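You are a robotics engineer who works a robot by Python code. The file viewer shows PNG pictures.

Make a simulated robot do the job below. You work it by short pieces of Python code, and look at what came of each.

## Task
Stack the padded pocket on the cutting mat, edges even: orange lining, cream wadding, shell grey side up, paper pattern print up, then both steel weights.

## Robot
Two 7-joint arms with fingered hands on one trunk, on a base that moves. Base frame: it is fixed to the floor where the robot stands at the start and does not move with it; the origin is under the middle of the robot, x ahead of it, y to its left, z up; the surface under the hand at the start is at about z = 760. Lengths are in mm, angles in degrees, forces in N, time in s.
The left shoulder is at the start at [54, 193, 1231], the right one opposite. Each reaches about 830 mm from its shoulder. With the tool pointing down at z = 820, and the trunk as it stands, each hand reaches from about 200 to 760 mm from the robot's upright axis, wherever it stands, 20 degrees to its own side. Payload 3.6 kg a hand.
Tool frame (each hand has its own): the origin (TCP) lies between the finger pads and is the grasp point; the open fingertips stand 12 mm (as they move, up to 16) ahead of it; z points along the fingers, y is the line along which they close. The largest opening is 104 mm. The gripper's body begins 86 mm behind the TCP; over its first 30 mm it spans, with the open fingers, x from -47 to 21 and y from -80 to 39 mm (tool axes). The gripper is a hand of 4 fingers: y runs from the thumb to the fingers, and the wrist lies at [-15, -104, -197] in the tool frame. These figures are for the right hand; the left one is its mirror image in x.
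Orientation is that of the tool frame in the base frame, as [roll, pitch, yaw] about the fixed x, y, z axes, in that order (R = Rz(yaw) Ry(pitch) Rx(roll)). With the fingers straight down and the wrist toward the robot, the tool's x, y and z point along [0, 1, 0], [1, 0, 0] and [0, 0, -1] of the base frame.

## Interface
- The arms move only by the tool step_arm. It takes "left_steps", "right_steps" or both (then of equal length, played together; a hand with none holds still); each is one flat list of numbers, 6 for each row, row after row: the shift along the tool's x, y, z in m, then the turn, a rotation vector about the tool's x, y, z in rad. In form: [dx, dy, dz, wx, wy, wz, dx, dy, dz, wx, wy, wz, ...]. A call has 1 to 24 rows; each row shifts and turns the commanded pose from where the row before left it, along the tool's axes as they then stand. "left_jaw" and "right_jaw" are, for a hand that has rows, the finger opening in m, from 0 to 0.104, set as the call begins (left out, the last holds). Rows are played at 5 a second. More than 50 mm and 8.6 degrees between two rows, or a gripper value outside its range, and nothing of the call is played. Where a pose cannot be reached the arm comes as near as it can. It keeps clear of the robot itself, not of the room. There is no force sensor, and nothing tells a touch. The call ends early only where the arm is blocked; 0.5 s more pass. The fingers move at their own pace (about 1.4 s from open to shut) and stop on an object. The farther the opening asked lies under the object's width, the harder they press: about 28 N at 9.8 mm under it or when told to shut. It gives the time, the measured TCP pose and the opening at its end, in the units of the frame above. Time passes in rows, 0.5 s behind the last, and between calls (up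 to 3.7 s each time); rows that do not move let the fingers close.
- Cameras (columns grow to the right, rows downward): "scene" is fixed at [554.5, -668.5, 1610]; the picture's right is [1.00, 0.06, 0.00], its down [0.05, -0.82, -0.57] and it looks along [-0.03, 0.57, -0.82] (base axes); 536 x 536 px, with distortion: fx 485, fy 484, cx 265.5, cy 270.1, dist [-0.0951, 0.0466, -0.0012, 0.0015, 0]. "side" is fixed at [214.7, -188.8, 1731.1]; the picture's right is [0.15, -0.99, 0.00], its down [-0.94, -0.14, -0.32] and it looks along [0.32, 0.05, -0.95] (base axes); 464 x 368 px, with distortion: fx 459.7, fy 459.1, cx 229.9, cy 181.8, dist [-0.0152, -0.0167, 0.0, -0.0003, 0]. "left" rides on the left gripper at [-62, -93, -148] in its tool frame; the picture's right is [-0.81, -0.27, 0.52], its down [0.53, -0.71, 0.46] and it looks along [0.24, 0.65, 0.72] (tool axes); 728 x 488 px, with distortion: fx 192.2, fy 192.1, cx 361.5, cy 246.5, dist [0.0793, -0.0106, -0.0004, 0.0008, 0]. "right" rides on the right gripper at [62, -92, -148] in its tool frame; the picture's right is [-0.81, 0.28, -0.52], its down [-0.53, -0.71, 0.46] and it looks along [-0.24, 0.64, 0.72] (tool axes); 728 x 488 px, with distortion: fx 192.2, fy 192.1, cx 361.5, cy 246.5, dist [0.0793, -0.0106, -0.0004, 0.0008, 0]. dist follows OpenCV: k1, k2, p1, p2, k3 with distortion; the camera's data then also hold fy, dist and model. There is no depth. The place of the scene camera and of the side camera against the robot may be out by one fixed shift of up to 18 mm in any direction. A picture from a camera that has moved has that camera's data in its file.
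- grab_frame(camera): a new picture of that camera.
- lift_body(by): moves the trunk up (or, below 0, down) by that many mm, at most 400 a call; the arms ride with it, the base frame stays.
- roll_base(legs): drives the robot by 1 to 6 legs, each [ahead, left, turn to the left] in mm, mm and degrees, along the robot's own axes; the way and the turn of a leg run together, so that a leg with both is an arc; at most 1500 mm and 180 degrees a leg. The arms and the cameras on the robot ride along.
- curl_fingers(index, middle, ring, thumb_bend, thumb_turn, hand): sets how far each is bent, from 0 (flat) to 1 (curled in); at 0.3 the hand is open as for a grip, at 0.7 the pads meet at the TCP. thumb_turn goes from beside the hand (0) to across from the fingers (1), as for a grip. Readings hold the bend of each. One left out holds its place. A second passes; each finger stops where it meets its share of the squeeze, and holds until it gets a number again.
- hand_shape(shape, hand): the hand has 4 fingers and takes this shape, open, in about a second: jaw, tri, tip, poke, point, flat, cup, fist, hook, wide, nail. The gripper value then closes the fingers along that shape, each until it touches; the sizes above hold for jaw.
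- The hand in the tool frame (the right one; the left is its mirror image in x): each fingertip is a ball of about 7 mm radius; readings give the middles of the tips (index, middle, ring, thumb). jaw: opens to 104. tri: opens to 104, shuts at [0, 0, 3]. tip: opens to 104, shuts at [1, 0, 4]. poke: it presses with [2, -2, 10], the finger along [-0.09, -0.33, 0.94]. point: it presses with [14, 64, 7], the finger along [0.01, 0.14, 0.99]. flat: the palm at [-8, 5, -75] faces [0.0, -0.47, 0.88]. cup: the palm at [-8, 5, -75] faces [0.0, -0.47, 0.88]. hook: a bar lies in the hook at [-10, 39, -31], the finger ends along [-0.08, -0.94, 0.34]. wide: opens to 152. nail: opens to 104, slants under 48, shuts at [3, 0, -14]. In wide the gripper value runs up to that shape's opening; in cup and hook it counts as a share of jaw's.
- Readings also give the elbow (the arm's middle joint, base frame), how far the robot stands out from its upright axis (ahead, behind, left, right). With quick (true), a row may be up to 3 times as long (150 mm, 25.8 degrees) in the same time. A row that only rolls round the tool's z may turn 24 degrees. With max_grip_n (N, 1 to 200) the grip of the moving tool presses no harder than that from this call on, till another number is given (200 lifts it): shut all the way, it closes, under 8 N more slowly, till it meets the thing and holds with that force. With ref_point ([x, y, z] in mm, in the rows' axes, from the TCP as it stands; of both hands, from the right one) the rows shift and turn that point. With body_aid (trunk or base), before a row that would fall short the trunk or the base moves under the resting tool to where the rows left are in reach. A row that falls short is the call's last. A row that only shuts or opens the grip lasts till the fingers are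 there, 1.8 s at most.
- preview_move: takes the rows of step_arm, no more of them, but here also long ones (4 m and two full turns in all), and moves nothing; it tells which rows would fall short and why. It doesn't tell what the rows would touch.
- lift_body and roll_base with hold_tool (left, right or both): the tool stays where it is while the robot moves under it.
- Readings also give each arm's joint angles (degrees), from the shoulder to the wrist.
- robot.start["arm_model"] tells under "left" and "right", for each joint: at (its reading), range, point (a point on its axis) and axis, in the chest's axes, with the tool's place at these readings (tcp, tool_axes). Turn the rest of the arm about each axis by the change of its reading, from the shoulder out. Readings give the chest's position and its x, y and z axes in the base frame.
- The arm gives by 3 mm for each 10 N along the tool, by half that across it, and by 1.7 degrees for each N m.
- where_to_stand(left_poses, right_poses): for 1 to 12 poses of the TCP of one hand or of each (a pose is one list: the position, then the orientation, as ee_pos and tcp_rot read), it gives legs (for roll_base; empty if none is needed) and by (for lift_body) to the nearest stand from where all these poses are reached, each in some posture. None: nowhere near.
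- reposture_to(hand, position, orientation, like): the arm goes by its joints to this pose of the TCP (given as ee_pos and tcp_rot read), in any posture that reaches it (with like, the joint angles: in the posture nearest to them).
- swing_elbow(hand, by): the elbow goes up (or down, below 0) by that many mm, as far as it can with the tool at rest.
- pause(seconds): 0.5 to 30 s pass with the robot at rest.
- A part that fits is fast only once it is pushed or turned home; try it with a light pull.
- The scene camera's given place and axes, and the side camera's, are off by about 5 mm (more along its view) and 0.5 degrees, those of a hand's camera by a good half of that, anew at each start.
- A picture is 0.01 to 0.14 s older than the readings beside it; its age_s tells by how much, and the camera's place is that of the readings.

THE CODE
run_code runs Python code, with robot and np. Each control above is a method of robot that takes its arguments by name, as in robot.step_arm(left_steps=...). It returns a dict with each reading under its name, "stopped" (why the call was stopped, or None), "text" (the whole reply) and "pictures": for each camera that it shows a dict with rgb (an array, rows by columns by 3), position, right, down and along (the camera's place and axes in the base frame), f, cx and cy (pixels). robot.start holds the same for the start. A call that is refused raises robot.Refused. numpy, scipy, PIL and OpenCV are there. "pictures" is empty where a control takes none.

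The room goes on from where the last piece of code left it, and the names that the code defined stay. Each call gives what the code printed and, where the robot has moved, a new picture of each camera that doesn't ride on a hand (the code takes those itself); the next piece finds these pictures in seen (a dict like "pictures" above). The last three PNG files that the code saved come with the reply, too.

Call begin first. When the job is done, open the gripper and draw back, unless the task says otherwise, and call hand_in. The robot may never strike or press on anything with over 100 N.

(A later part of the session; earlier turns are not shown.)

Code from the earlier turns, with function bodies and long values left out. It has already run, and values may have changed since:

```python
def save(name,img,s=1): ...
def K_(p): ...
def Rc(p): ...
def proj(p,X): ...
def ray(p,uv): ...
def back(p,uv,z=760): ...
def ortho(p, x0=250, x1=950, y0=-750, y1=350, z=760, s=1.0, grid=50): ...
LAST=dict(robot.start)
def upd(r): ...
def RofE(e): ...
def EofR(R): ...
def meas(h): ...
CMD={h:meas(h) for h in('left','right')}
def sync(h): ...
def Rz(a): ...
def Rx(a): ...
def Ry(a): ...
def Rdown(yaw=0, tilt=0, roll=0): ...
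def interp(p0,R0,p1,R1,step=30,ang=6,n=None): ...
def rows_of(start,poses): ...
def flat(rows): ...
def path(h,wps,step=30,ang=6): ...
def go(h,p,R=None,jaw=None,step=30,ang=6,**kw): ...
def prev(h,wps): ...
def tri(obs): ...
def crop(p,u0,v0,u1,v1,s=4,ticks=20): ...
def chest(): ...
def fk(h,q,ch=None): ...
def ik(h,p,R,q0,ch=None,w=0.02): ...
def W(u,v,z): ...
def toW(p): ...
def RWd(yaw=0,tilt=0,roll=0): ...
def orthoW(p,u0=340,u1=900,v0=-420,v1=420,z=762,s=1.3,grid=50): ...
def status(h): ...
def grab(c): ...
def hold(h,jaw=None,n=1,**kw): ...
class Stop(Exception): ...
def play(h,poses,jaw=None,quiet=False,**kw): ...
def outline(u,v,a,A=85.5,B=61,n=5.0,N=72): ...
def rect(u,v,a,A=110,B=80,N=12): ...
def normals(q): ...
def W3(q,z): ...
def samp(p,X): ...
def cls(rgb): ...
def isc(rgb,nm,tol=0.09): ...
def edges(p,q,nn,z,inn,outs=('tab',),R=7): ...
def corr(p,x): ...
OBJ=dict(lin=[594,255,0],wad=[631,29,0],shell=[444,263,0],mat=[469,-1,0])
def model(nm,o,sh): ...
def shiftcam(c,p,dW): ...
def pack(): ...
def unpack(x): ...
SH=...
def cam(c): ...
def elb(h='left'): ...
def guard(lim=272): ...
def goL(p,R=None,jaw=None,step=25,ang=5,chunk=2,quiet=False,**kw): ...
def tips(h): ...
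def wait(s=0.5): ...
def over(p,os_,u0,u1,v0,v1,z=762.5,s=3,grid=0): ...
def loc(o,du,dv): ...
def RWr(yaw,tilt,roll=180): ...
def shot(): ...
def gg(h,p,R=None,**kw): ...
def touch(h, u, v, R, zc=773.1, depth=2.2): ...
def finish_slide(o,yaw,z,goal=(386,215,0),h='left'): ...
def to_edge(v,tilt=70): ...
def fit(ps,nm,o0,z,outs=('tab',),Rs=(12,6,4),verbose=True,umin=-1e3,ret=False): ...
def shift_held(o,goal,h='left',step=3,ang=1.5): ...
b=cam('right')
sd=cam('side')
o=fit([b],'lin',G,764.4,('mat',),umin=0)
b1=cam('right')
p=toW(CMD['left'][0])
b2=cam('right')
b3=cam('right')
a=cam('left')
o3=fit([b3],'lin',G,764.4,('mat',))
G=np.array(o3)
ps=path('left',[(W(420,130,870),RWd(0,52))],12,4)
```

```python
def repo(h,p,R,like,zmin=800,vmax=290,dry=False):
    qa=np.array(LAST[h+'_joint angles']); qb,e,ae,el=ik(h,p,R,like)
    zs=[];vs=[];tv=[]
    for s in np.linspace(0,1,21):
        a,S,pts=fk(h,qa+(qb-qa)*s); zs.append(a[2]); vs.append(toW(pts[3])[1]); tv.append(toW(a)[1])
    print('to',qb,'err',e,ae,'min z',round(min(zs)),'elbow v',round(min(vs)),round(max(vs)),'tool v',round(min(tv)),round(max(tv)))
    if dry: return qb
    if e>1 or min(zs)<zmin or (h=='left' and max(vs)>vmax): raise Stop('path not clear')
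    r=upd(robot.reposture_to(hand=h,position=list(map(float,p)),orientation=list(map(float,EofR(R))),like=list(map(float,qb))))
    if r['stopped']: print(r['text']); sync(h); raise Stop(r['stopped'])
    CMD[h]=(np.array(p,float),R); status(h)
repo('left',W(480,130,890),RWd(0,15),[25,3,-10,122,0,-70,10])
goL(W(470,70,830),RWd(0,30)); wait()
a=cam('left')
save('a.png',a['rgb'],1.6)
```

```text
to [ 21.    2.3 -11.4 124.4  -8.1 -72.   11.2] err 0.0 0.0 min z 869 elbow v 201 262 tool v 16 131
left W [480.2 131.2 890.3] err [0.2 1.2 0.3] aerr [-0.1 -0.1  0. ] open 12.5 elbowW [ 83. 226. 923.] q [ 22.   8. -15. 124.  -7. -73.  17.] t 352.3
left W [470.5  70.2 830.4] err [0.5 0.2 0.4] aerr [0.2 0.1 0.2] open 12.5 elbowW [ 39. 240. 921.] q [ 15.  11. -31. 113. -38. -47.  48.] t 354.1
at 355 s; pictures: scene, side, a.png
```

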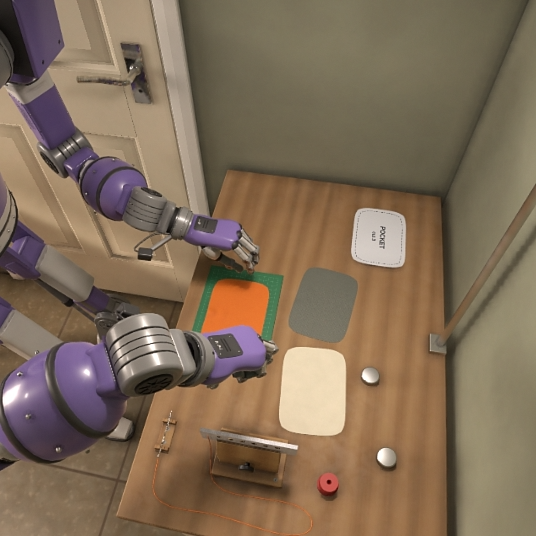

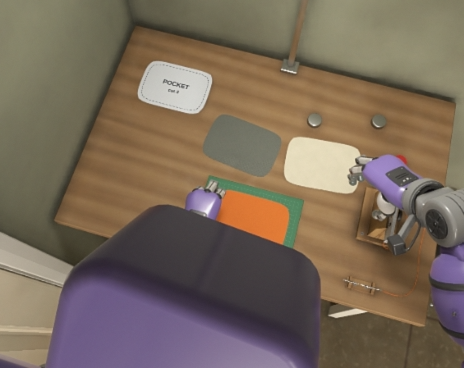

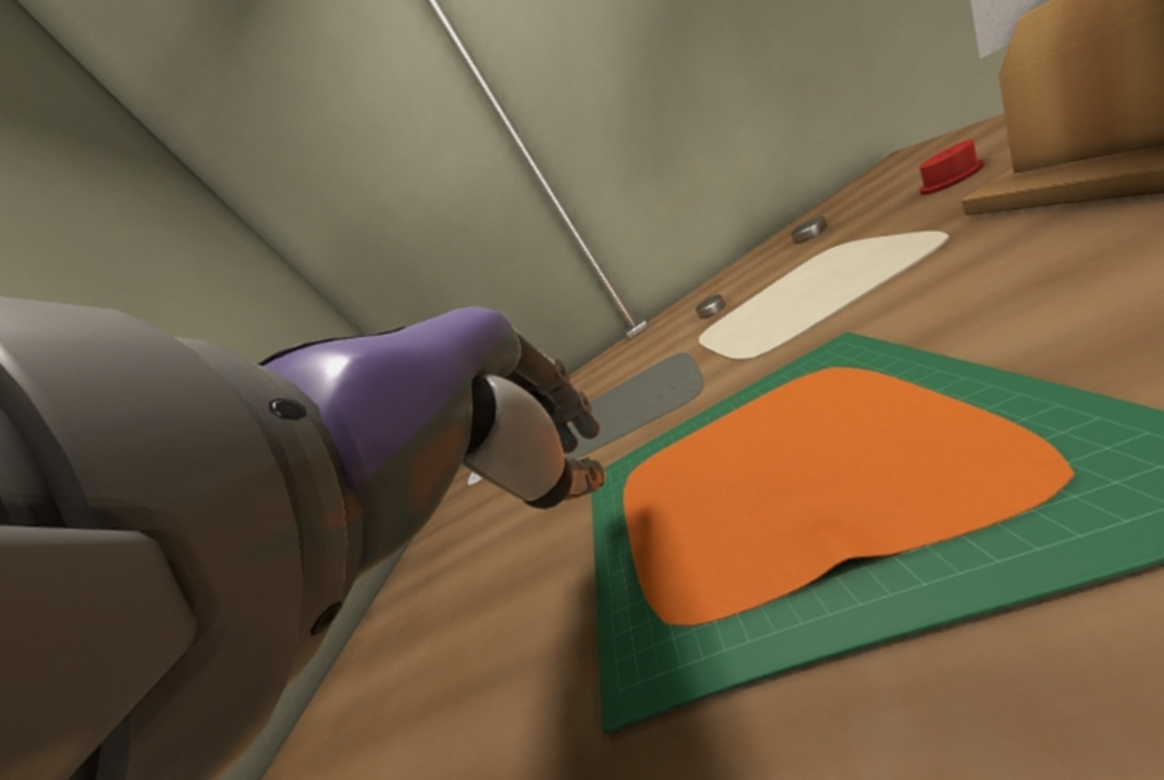

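```python
goL(W(480,165,840),RWd(-5,25))
go('right',W(460,-60,880),RWd(15,0.5),jaw=10)
go('right',W(421,-14,820),RWd(10,1))
a0=cam('left')
z=touch('right',421,-12,RWd(10,1),zc=775.1,depth=2.5); wait(1.5)
a1=cam('left')
go('right',W(421,-12,800),step=6,quiet=True)
go('right',W(470,-70,880),RWd(15,0.5)); wait()
a2=cam('left'); b=cam('right')
save('a.png',np.vstack([crop(x,480,180,728,320,3,0) for x in(a0,a1,a2)]))
o=fit([b],'lin',G,764.4,('mat',))
save('b.png',over(b,[o],360,570,-130,130,z=764.4,s=4))
```

```text
left W [480.2 165.6 839.4] err [ 0.2  0.6 -0.6] aerr [-0.1 -0.2  0.1] open 12.5 elbowW [ 39. 308. 941.] q [ 14.  23. -16. 118.  -6. -44.  29.] t 357.2
right W [461.  -61.5 878. ] err [ 1.  -1.5 -2. ] aerr [ 0.   0.2 -0.2] open 12.2 elbowW [ 190. -317.  980.] q [ 46.  27. -43. 118.  17. -84.  37.] t 358.8
right W [421.4 -15.9 818.4] err [ 0.4 -1.9 -1.6] aerr [ 0.   0.3 -0.1] open 12.3 elbowW [ 155. -281.  951.] q [ 38.  21. -50. 115.  -0. -81.  46.] t 359.9
right W [421.7 -14.4 774.4] err [ 0.7 -2.4  0.2] aerr [0.2 0.1 0. ] open 11.1 elbowW [ 147. -281.  946.] q [ 36.  21. -52. 108.  -3. -73.  47.] t 363.3
 offsets [-0.2 -2.8 -1.7] tips z [771.87 771.6  772.57]
right W [470.1 -72.9 878.6] err [ 0.1 -2.9 -1.4] aerr [ 0.2  0.1 -0.2] open 11.3 elbowW [ 193. -325.  985.] q [ 47.  29. -42. 117.  19. -82.  36.] t 367.6
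lin [462.2   0.5   6.8] n 55 rms 0.56 max 1.5
at 368 s; pictures: scene, side, a.png, b.png
```

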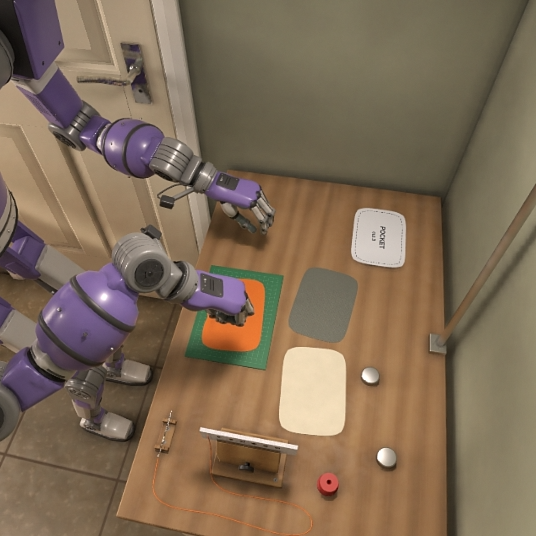

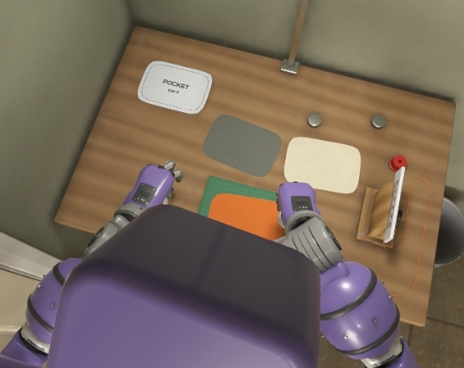

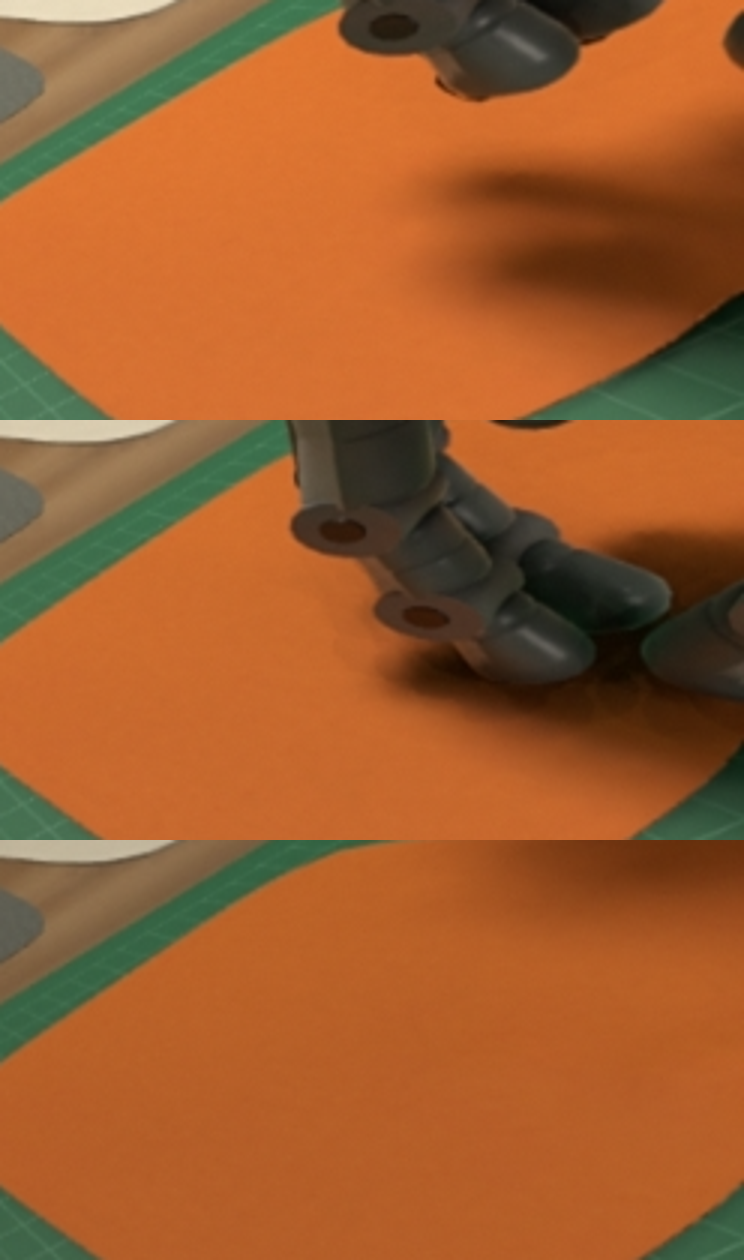

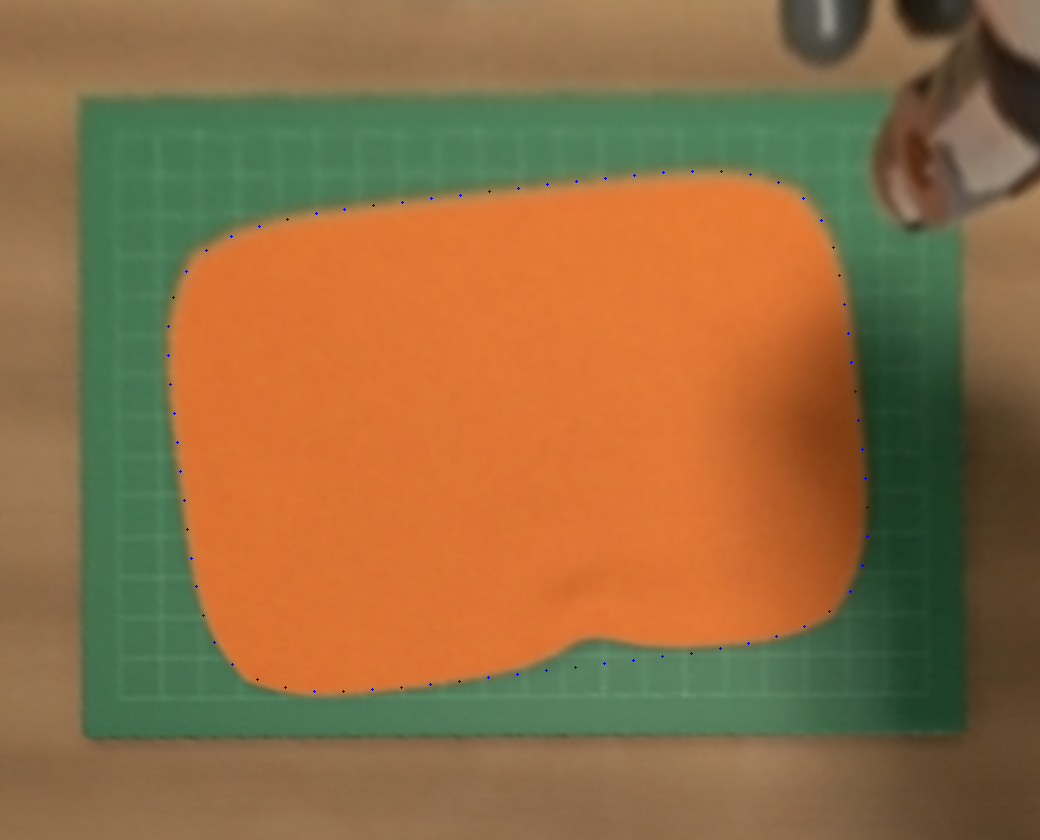

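```python
def guard(lim=262):
    for _ in range(4):
        if elb()[1]>lim:
            e0=elb()[1]
            r=upd(robot.swing_elbow(hand='left',by=-12))
            if r['stopped']: raise Stop(r['stopped'])
            if elb()[1]>e0-2: break
    if elb()[1]>305: status('left'); raise Stop('elbow out')
def goL(p,R=None,jaw=None,step=25,ang=5,chunk=2,quiet=False,**kw):
    ps=path('left',[(p,R)],step,ang)
    for i in range(0,len(ps),chunk):
        guard(); play('left',ps[i:i+chunk],jaw,quiet=True,**kw)
    if elb()[1]>285: guard()
    if not quiet: status('left')
guard(250); status('left')
o_l=o.copy()
go('right',W(500,-80,800),RWd(0,35),step=20,ang=4); wait(); b1=cam('right')
go('right',W(490,-110,800),RWd(25,20),step=20,ang=4); wait(); b2=cam('right')
a=cam('left')
def zoom(p,X,w=110,h=70,s=5):
    u,v=proj(p,X)[0]; u=int(np.clip(u,w,p['rgb'].shape[1]-w)); v=int(np.clip(v,h,p['rgb'].shape[0]-h)); return crop(p,u-w,v-h,u+w,v+h,s,0)
D=W(408,-18,765)
save('a.png',np.vstack([zoom(x,D) for x in(b1,b2)]))
save('b.png',np.vstack([over(x,[o],385,465,-80,50,z=764.4,s=6) for x in(b1,b2)]))
```

```text
left W [480.3 165.1 839.6] err [ 0.3  0.1 -0.4] aerr [-0.1 -0.1  0.1] open 12.5 elbowW [ 23. 250. 928.] q [ 11.  12.  -7. 118.   1. -44.  10.] t 369.9
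right W [499.7 -82.4 797.6] err [-0.3 -2.4 -2.4] aerr [ 0.  -0.2  0.1] open 11.3 elbowW [  79. -283.  934.] q [ 23.  20. -40. 101. -49. -44.  72.] t 372.4
right W [ 492.2 -113.6  799.3] err [ 2.2 -3.6 -0.7] aerr [-0.1  0.  -0.4] open 11.3 elbowW [ 150. -394. 1014.] q [ 42.  45. -55. 106.   2. -33.  49.] t 374.9
at 375 s; pictures: scene, side, a.png, b.png
```

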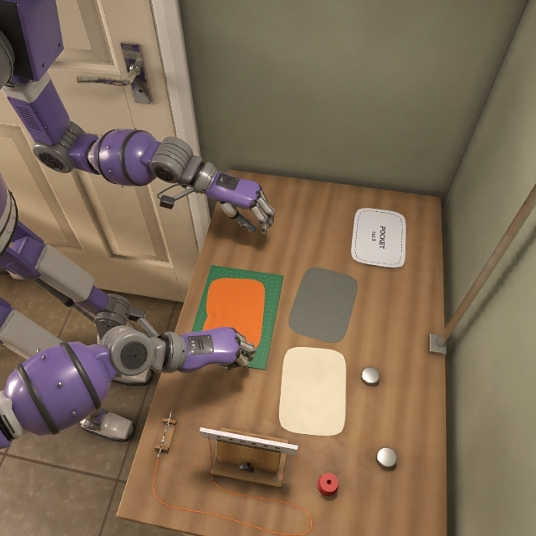

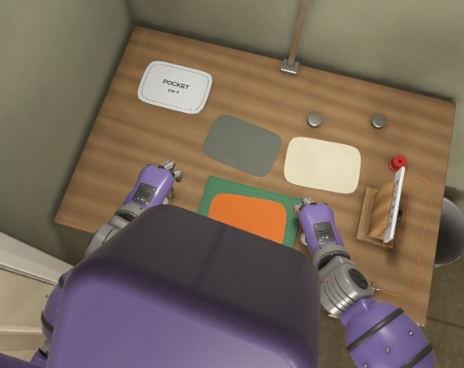

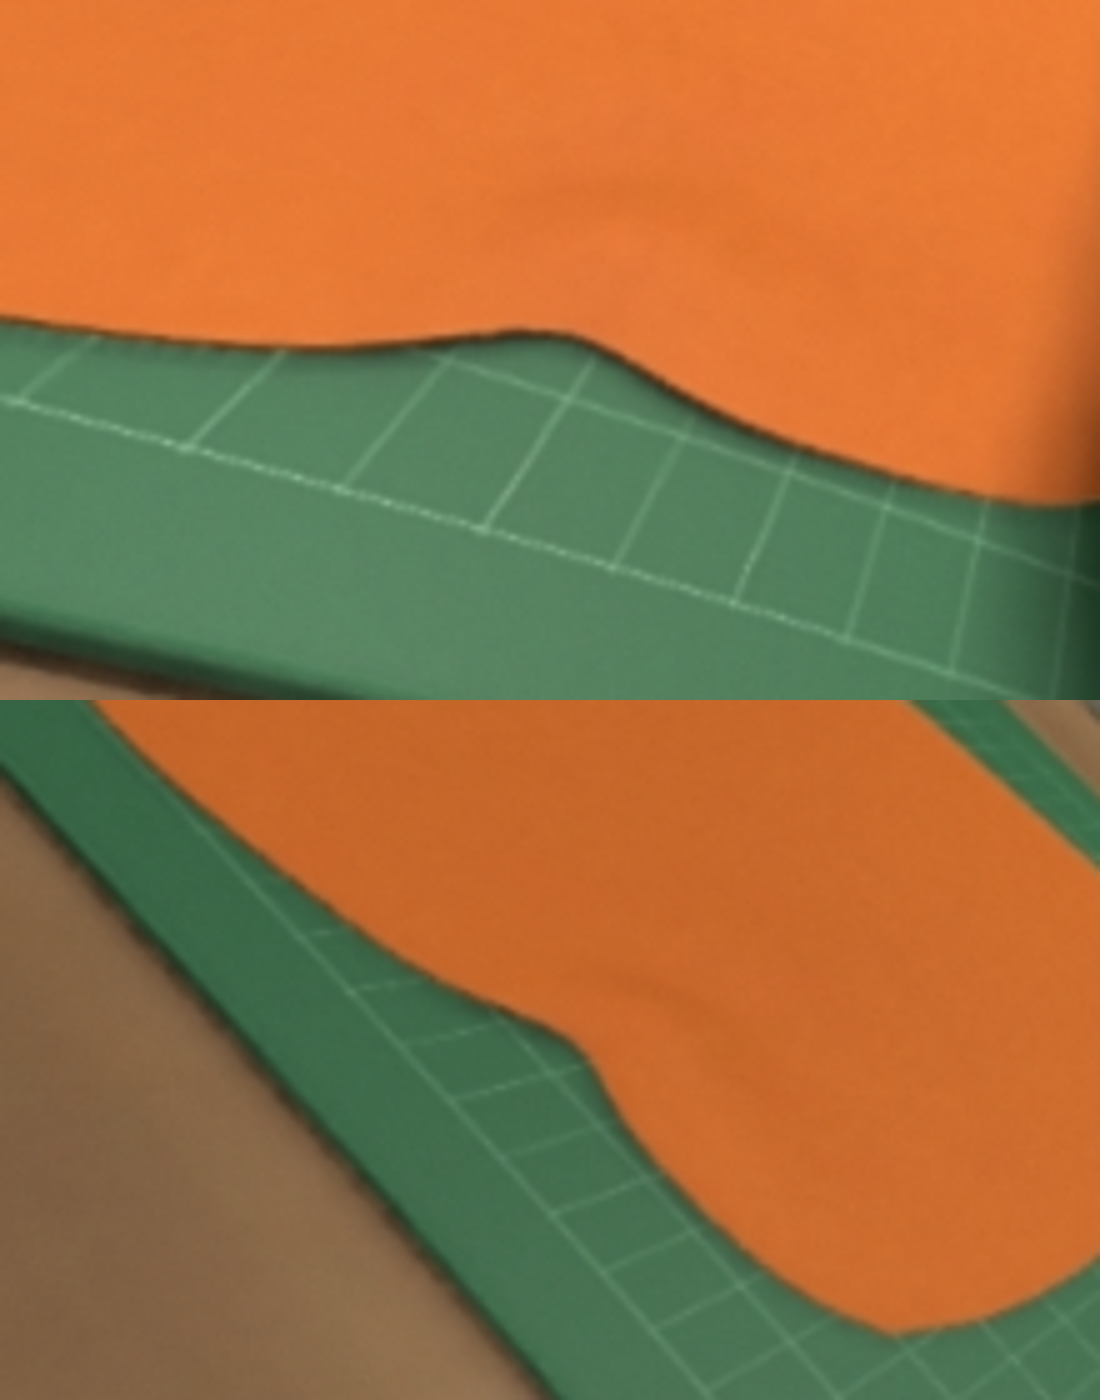

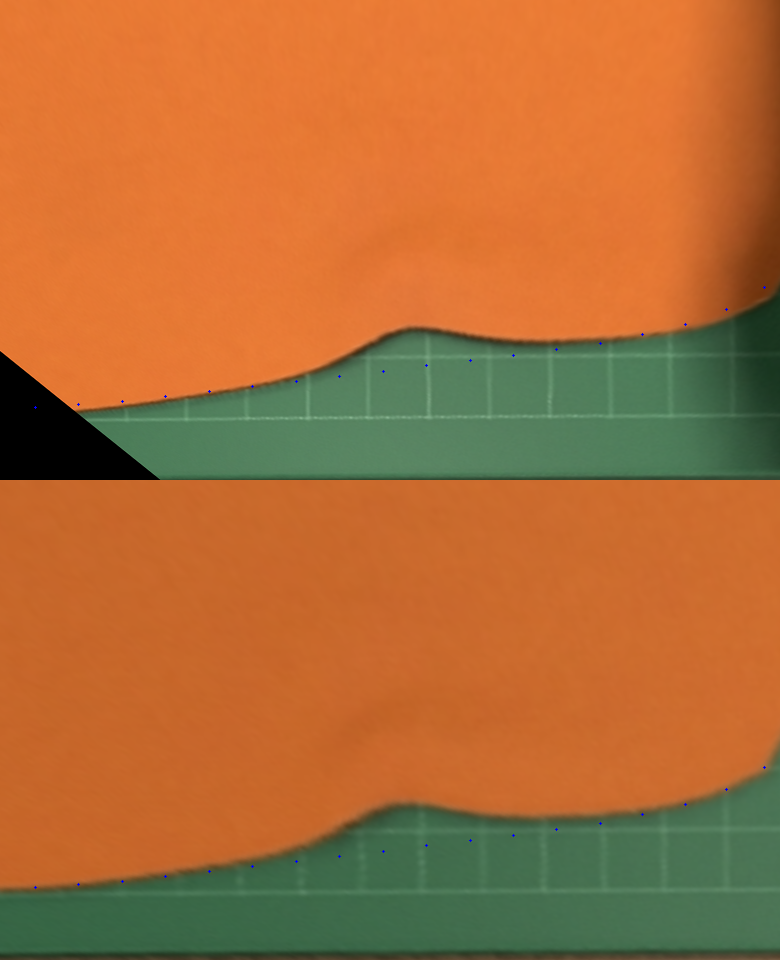

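```python
def dent(p,o,z=764.4,outs=('mat',),nm='lin'):
    vs=np.arange(-50,51,5.); q=np.array([loc(o,-SH[1]*(1-abs(v/SH[0])**SH[2])**(1/SH[2]),v) for v in vs]); nn=np.tile(Rz(o[2])[:2,:2]@[-1,0],(len(vs),1))
    idx,uv=edges(p,q,nn,z,nm,outs,12)
    if len(idx)==0: print('no edge'); return
    X=toW(back(p,uv,z))[:,:2]; d=-((X-q[idx])*nn[idx]).sum(1)
    print('dent',' '.join('%d:%.1f'%(v,x) for v,x in zip(vs[idx],d)))
dent(b2,o)
go('right',W(450,-40,820),RWd(o[2],1),jaw=40)
c=np.array([414.5,-18.3])+Rz(o[2])[:2,:2]@[27,0]+[0,2]
z=touch('right',*c,RWd(o[2],1),zc=775.1,depth=3); wait()
I=[cam('right')]
for op in(50,60):
    hold('right',op,3,max_grip_n=200); status('right'); print(tips('right')[[0,1,3]].ravel()); I.append(cam('right'))
go('right',W(*c,795),step=5,quiet=True)
go('right',W(470,-70,840),RWd(15,5)); wait(); b=cam('right'); I.append(b)
o=fit([b],'lin',o,764.4,('mat',)); dent(b,o)
save('a.png',np.vstack([np.hstack([over(x,[o_l],380,500,-100,70,z=764.4,s=4) for x in I[k:k+2]]) for k in(0,2)]))
```

```text
dent -50:0.9 -45:1.3 -40:1.9 -35:2.4 -30:3.1 -25:4.1 -20:5.5 -15:7.0 -10:7.6 -5:6.4 0:4.4 5:2.6 10:1.7 15:1.2 35:0.3 40:0.1 45:-0.1
right W [450.2 -42.1 818.5] err [ 0.2 -2.1 -1.5] aerr [ 0.2  0.1 -0.4] open 40.5 elbowW [ 194. -311.  977.] q [ 48.  27. -57. 112.   6. -79.  55.] t 376.8
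right W [443.8 -15.5 775. ] err [ 2.5 -2.4  0.4] aerr [ 0.1  0.4 -0.2] open 40.7 elbowW [ 186. -289.  967.] q [ 46.  23. -60. 104.   1. -74.  58.] t 380.3
 offsets [-2.3 -2.9 -2.4] tips z [771.4  771.46 771.4 ]
right W [443.9 -15.2 775.3] err [ 2.6 -2.1  0.7] aerr [ 0.2  0.4 -0.2] open 51.6 elbowW [ 185. -292.  967.] q [ 46.  23. -60. 104.   1. -74.  58.] t 382.3
[473.77  -2.79 771.86 476.6  -20.28 771.5  410.3  -18.09 772.25]
right W [442.  -15.5 774. ] err [ 0.7 -2.3 -0.6] aerr [-0.   0.3 -0.2] open 60.3 elbowW [ 188. -288.  966.] q [ 46.  23. -60. 104.   1. -74.  58.] t 383.6
[478.15  -2.41 771.26 479.42 -21.19 771.65 401.37 -20.05 771.  ]
right W [471.6 -73.  838.4] err [ 1.6 -3.  -1.6] aerr [-0.1  0.1 -0.3] open 59.5 elbowW [ 192. -356. 1010.] q [ 50.  36. -56. 114.  13. -69.  48.] t 386.2
lin [452.7  -2.2   4.2] n 63 rms 0.57 max 1.7
no edge
at 387 s; pictures: scene, side, a.png
```

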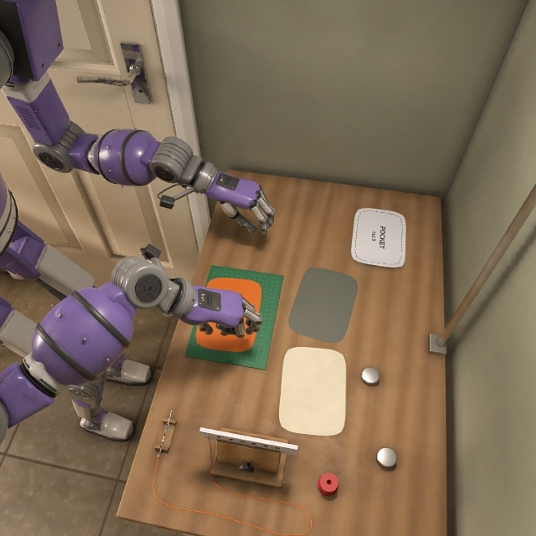

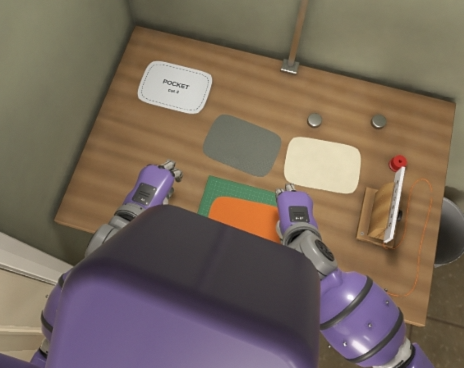

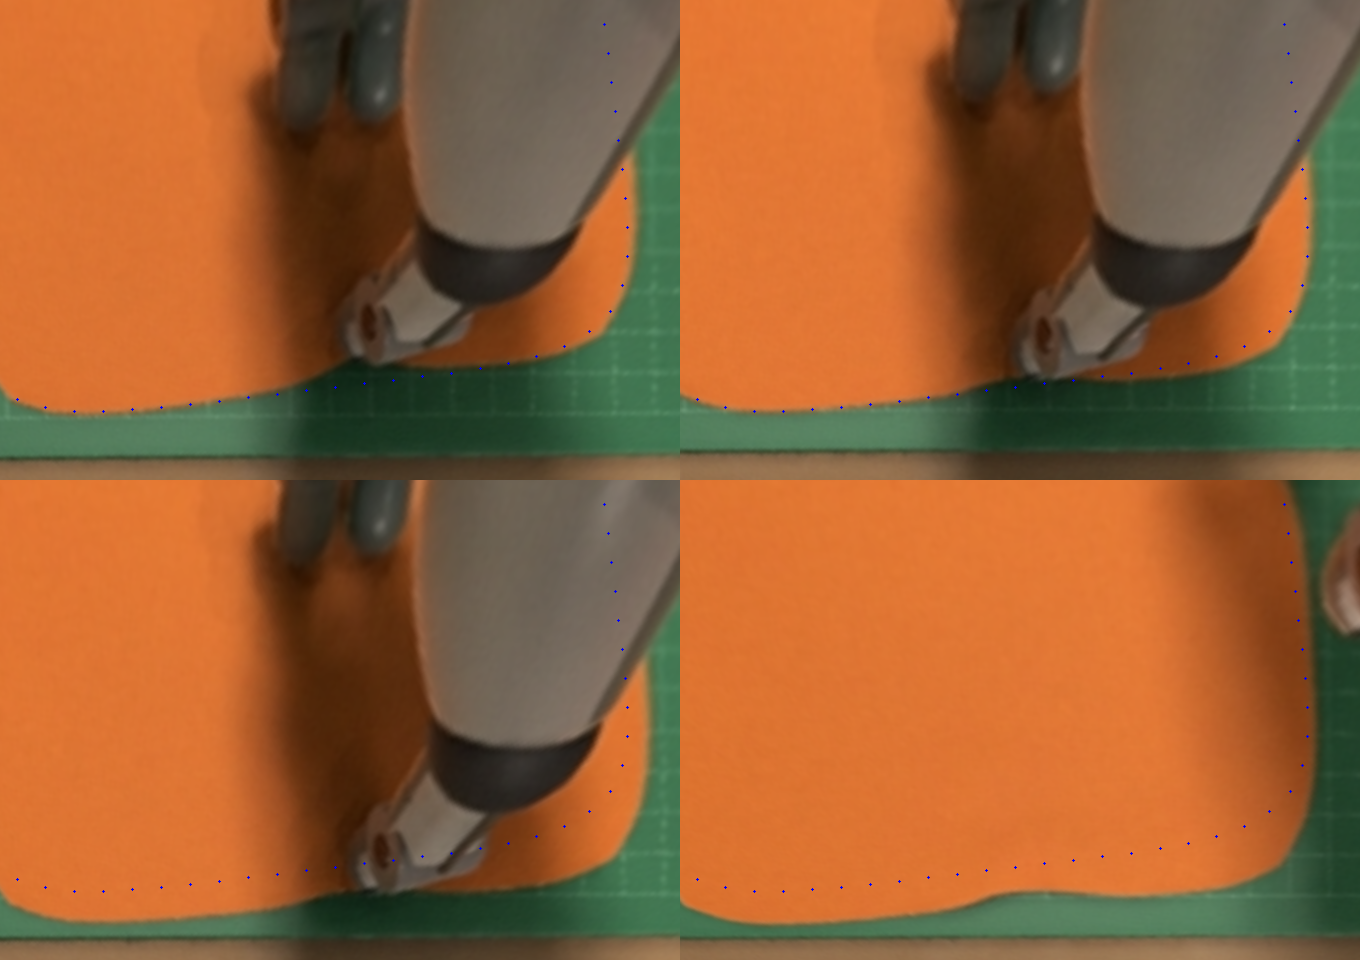

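```python
def dent(p,o,z=764.4,outs=('mat',),nm='lin',R=6.5):
    vs=np.arange(-50,51,5.); q=np.array([loc(o,-SH[1]*(1-abs(v/SH[0])**SH[2])**(1/SH[2])+2,v) for v in vs]); nn=np.tile(Rz(o[2])[:2,:2]@[-1,0],(len(vs),1))
    idx,uv=edges(p,q,nn,z,nm,outs,R)
    if len(idx)==0: print('no edge'); return
    X=toW(back(p,uv,z))[:,:2]; d=2-((X-q[idx])*nn[idx]).sum(1)
    print('dent',' '.join('%d:%.1f'%(v,x) for v,x in zip(vs[idx],d)))
dent(b,o); o_l=o.copy()
c=loc(o,-60.3+7+27,-11)+[-1,2.3]
go('right',W(*c,810),RWd(o[2],-1),jaw=40)
z=touch('right',*c,RWd(o[2],-1),zc=775.1,depth=3.5); wait()
I=[cam('right')]
for op in(48,56):
    hold('right',op,3); status('right'); print(tips('right')[[0,1,3]].ravel()); I.append(cam('right'))
go('right',W(*c,795),step=5,quiet=True)
go('right',W(470,-70,840),RWd(15,5)); wait(); b=cam('right'); I.append(b)
o=fit([b],'lin',o,764.4,('mat',)); dent(b,o)
save('a.png',np.vstack([np.hstack([over(x,[o_l],380,500,-100,70,z=764.4,s=4) for x in I[k:k+2]]) for k in(0,2)]))
```

```text
dent -50:-0.2 -45:0.1 -40:0.4 -35:0.8 -30:1.4 -25:2.3 -20:3.0 -15:3.6 -10:3.9 -5:3.8 0:2.9 5:1.5 10:0.7 15:0.3 20:0.2 25:-0.0 30:-0.3 35:-0.4
right W [428.4 -15.2 806.6] err [ 2.2 -2.4 -3.4] aerr [ 0.1  0.  -0.2] open 38.2 elbowW [ 189. -291.  970.] q [ 47.  23. -60. 111.   3. -84.  59.] t 387.7
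right W [428.3 -14.7 774.2] err [ 2.  -1.9  0.6] aerr [ 0.2 -0.4 -0.1] open 39.5 elbowW [ 182. -288.  963.] q [ 44.  22. -61. 106.  -0. -78.  60.] t 390.9
 offsets [-2.5 -2.7 -0.9] tips z [770.05 770.89 771.69]
right W [427.7 -14.4 774.6] err [ 1.5 -1.6  1. ] aerr [ 0.1 -0.5  0. ] open 49.8 elbowW [ 182. -288.  963.] q [ 44.  22. -61. 106.  -0. -78.  60.] t 392.7
[459.85  -2.99 770.03 460.18 -21.11 770.21 394.56 -17.61 771.99]
right W [427.9 -14.9 775.2] err [ 1.6 -2.1  1.6] aerr [ 0.  -0.5  0. ] open 55.7 elbowW [ 182. -288.  963.] q [ 44.  22. -61. 106.  -0. -78.  60.] t 394.0
[462.94  -3.57 771.59 464.53 -21.3  770.49 393.78 -17.57 772.6 ]
right W [472.  -70.2 838.2] err [ 2.  -0.2 -1.8] aerr [-0.1 -0.2 -0.1] open 55.7 elbowW [ 191. -354. 1005.] q [ 50.  36. -56. 114.  13. -69.  48.] t 396.6
lin [465.1  -0.4   6. ] n 57 rms 0.51 max 1.6
dent -50:-0.1 -45:0.2 -40:0.5 -35:0.8 -30:1.5 -25:2.4 -20:3.1 -15:3.5 -10:3.8 -5:3.8 0:2.9 5:1.6 10:0.8 15:0.4 20:0.1 25:-0.1 30:-0.1 35:-0.3 40:-0.5 45:-0.5 50:-0.6
at 397 s; pictures: scene, side, a.png
```

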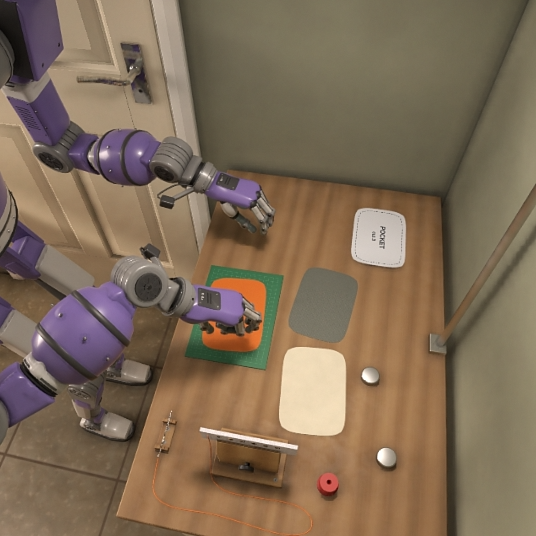

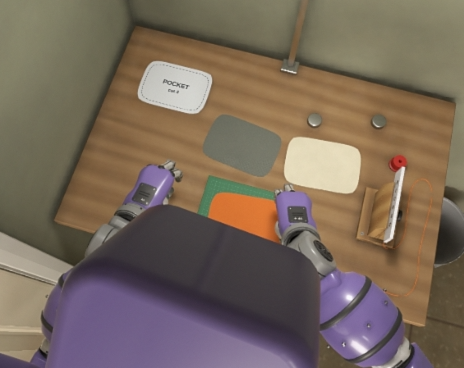

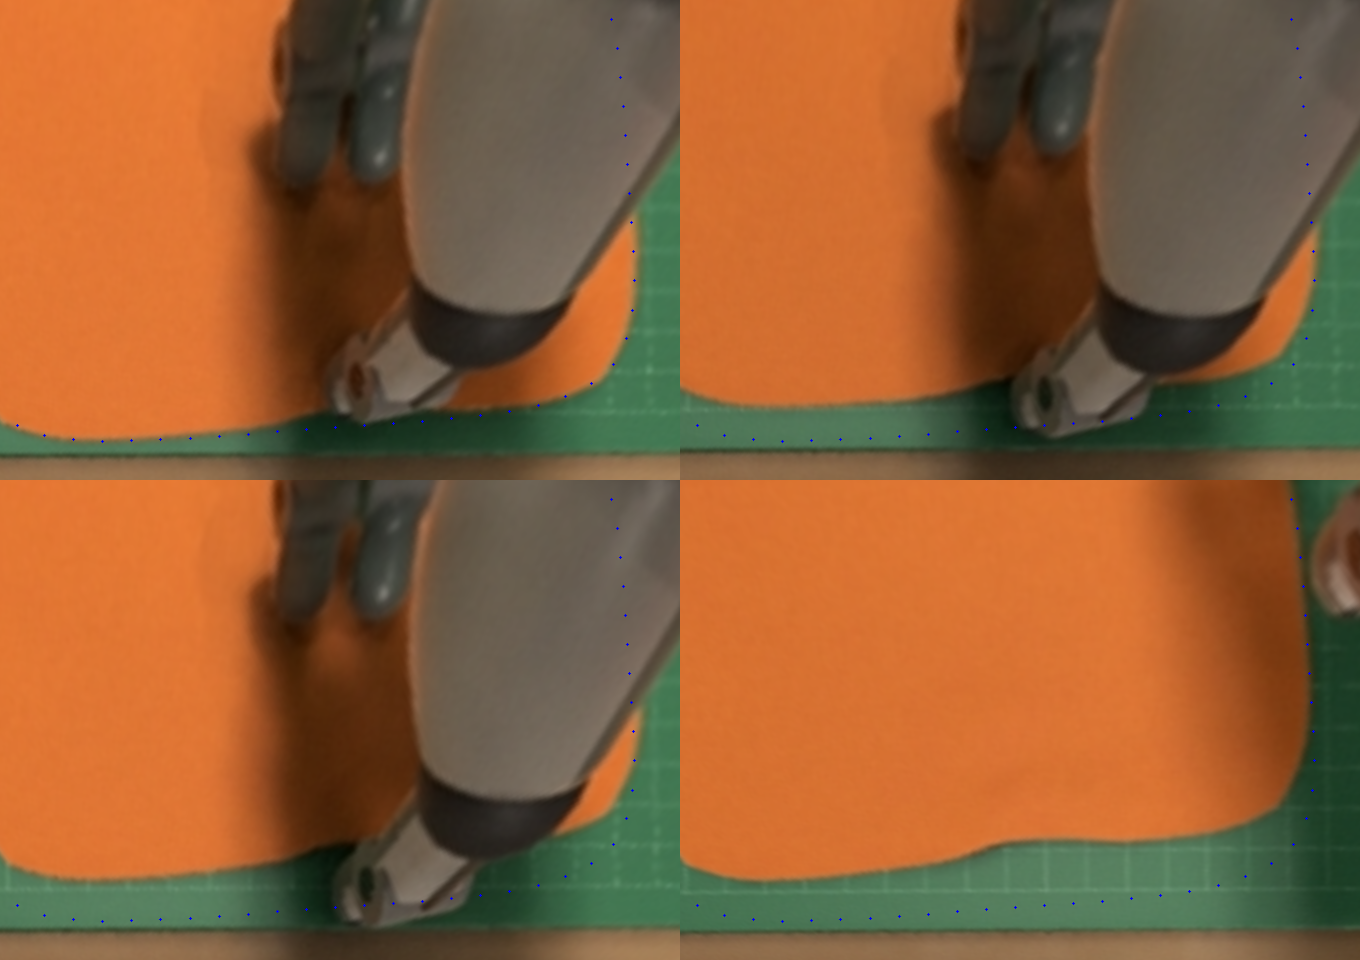

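```python
def stroke(o,inset,vloc,tilt,depth,ops):
    c=loc(o,-60.3+inset+27,vloc)+[-1.5,2.0]
    go('right',W(*c,810),RWd(o[2],tilt),jaw=40,quiet=True)
    z=touch('right',*c,RWd(o[2],tilt),zc=775.1,depth=depth); wait()
    I=[cam('right')]
    for op in ops:
        hold('right',op,3); print(LAST['right_opening'],tips('right')[[0,1,3]].ravel()); I.append(cam('right'))
    go('right',W(*c,795),step=5,quiet=True)
    go('right',W(470,-70,840),RWd(15,5),quiet=True); wait(); b=cam('right'); I.append(b)
    o2=fit([b],'lin',o,764.4,('mat',)); dent(b,o2)
    save('a.png',np.vstack([np.hstack([over(x,[o],380,500,-100,70,z=764.4,s=4) for x in I[k:k+2]]) for k in(0,2)]))
    return o2
o=stroke(o,9,-8,0.7,4,(47,54))
```

```text
right W [444.1 -10.4 775.4] err [ 3.8 -1.5  2.9] aerr [ 0.1 -0.1  0. ] open 42.1 elbowW [ 187. -285.  966.] q [ 45.  22. -61. 104.  -0. -75.  58.] t 401.2
 offsets [-0.2 -1.6 -2.5] tips z [771.39 772.38 773.01]
47.7 [472.14   1.69 770.75 473.85 -15.93 771.49 409.89 -13.8  771.73]
55.8 [476.73   1.95 771.02 478.01 -15.41 771.65 404.53 -14.45 770.86]
lin [460.9   0.5   5.4] n 61 rms 0.7 max 1.7
dent -50:-0.7 -45:-0.6 -40:-0.4 -35:-0.1 -30:0.3 -25:0.6 -20:0.5 -15:0.2 -10:0.2 -5:0.3 0:0.6 5:0.9 10:0.4 15:-0.1 20:-0.4 25:-0.5 30:-0.5 35:-0.7 40:-0.7 45:-0.7 50:-0.9
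at 408 s; pictures: scene, side, a.png
```

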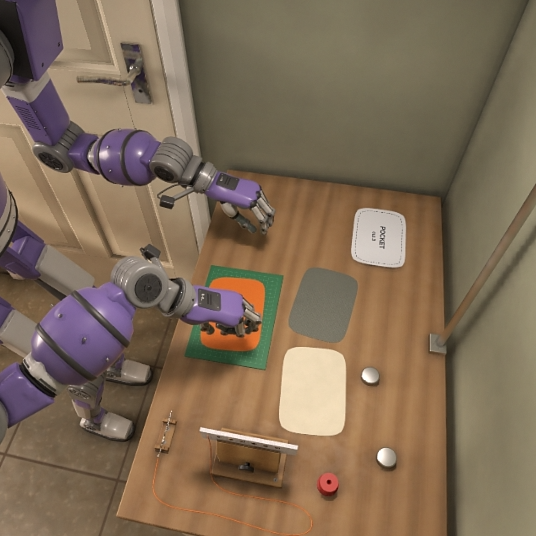

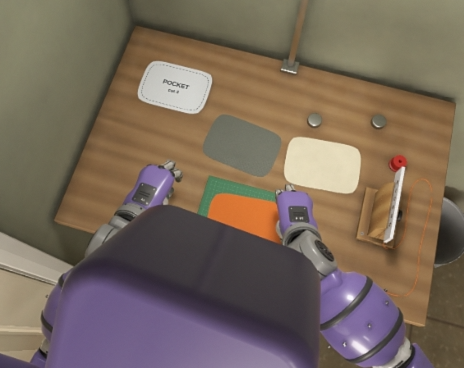

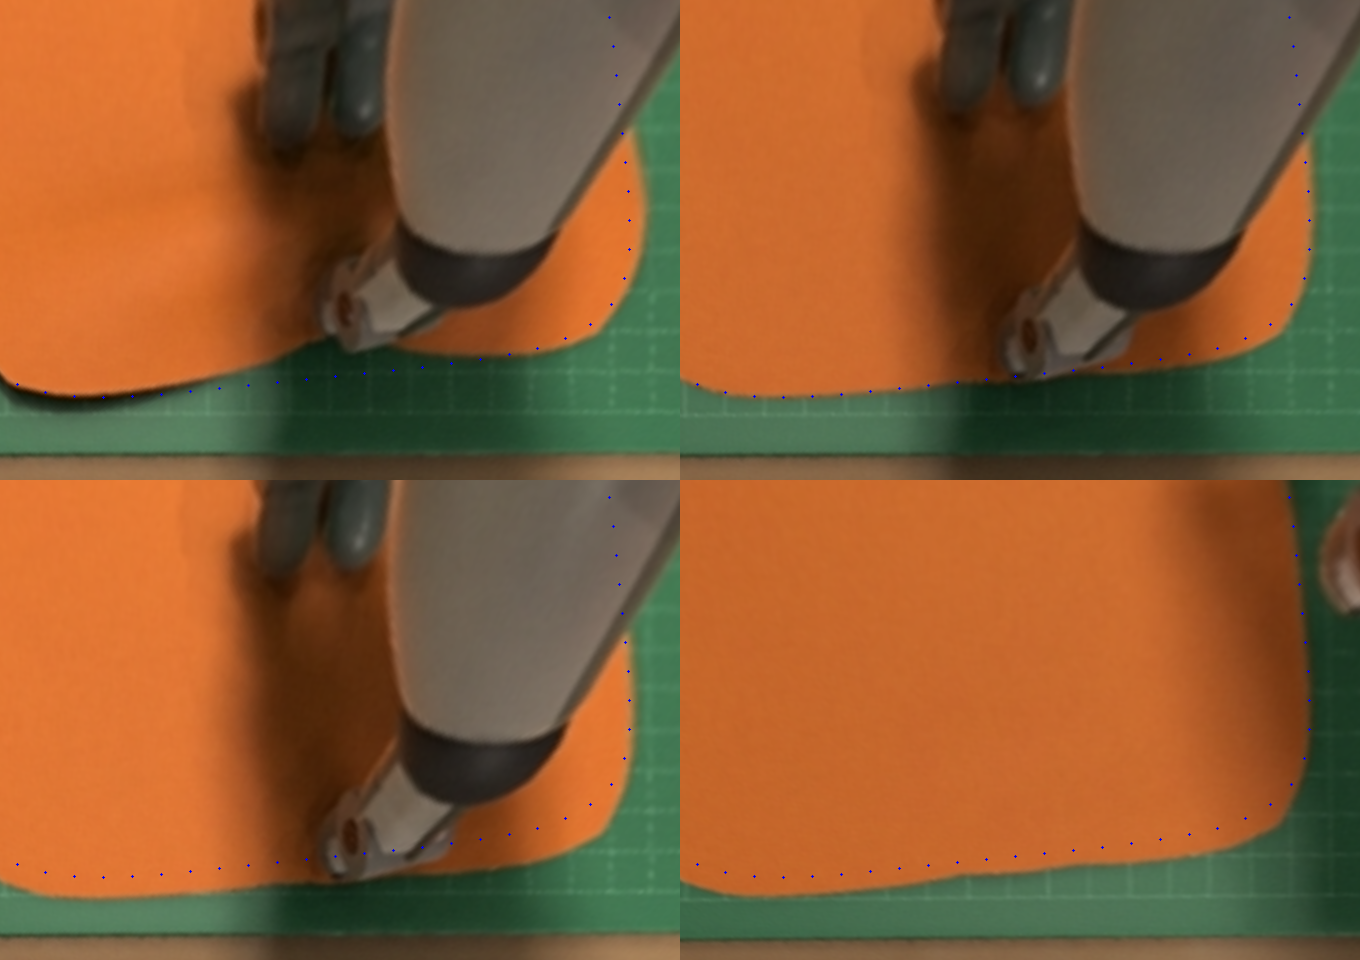

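```python
c=loc(o,3,0)+[-1.5,2]
go('right',W(*c,810),RWd(o[2]+8,0.3),jaw=56,quiet=True)
z=touch('right',*c,RWd(o[2]+8,0.3),zc=775.1,depth=2.2)
Gm=np.array([465,-1.3,0.3])
finish_slide(o,0,z,goal=Gm,h='right')
go('right',W(480,-80,840),RWd(10,10),quiet=True); wait(); b=cam('right')
o=fit([b],'lin',Gm,764.4,('mat',)); dent(b,o); fit([b],'mat',OBJ['mat'],763.7)
go('right',W(500,-80,805),RWd(0,33),step=20,ang=4,quiet=True); wait(); b1=cam('right')
save('a.png',over(b,[o],360,570,-130,130,z=764.4,s=4)); save('b.png',b1['rgb'],1.4)
LIN=o.copy()
```

```text
right W [464.4   0.9 776. ] err [ 2.  -1.9  2. ] aerr [-0.1 -0.1 -0.2] open 55.3 elbowW [ 211. -283.  977.] q [ 50.  22. -62.  99.   6. -69.  52.] t 412.0
 offsets [-1.5 -0.8 -1. ] tips z [772.53 771.86 772.85]
right W [467.6  -1.4 775.3] err [ 0.9 -2.3  1.3] aerr [0.1 0.  0.2] open 56.4 elbowW [ 207. -274.  972.] q [ 50.  20. -61.  98.   4. -72.  55.] t 412.7
lin [464.7   1.6   0.1] n 68 rms 0.91 max 1.9
dent -50:-1.0 -45:-0.8 -40:-0.7 -35:-0.5 -30:-0.1 -25:0.3 -20:0.3 -15:0.0 -10:-0.0 -5:0.1 0:0.5 5:0.7 10:0.2 15:-0.3 20:-0.5 25:-0.5 30:-0.6 35:-0.8 40:-0.8 45:-0.9 50:-1.0
mat [464.9   0.7   0.4] n 18 rms 0.43 max 1.8
at 418 s; pictures: scene, side, a.png, b.png
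```

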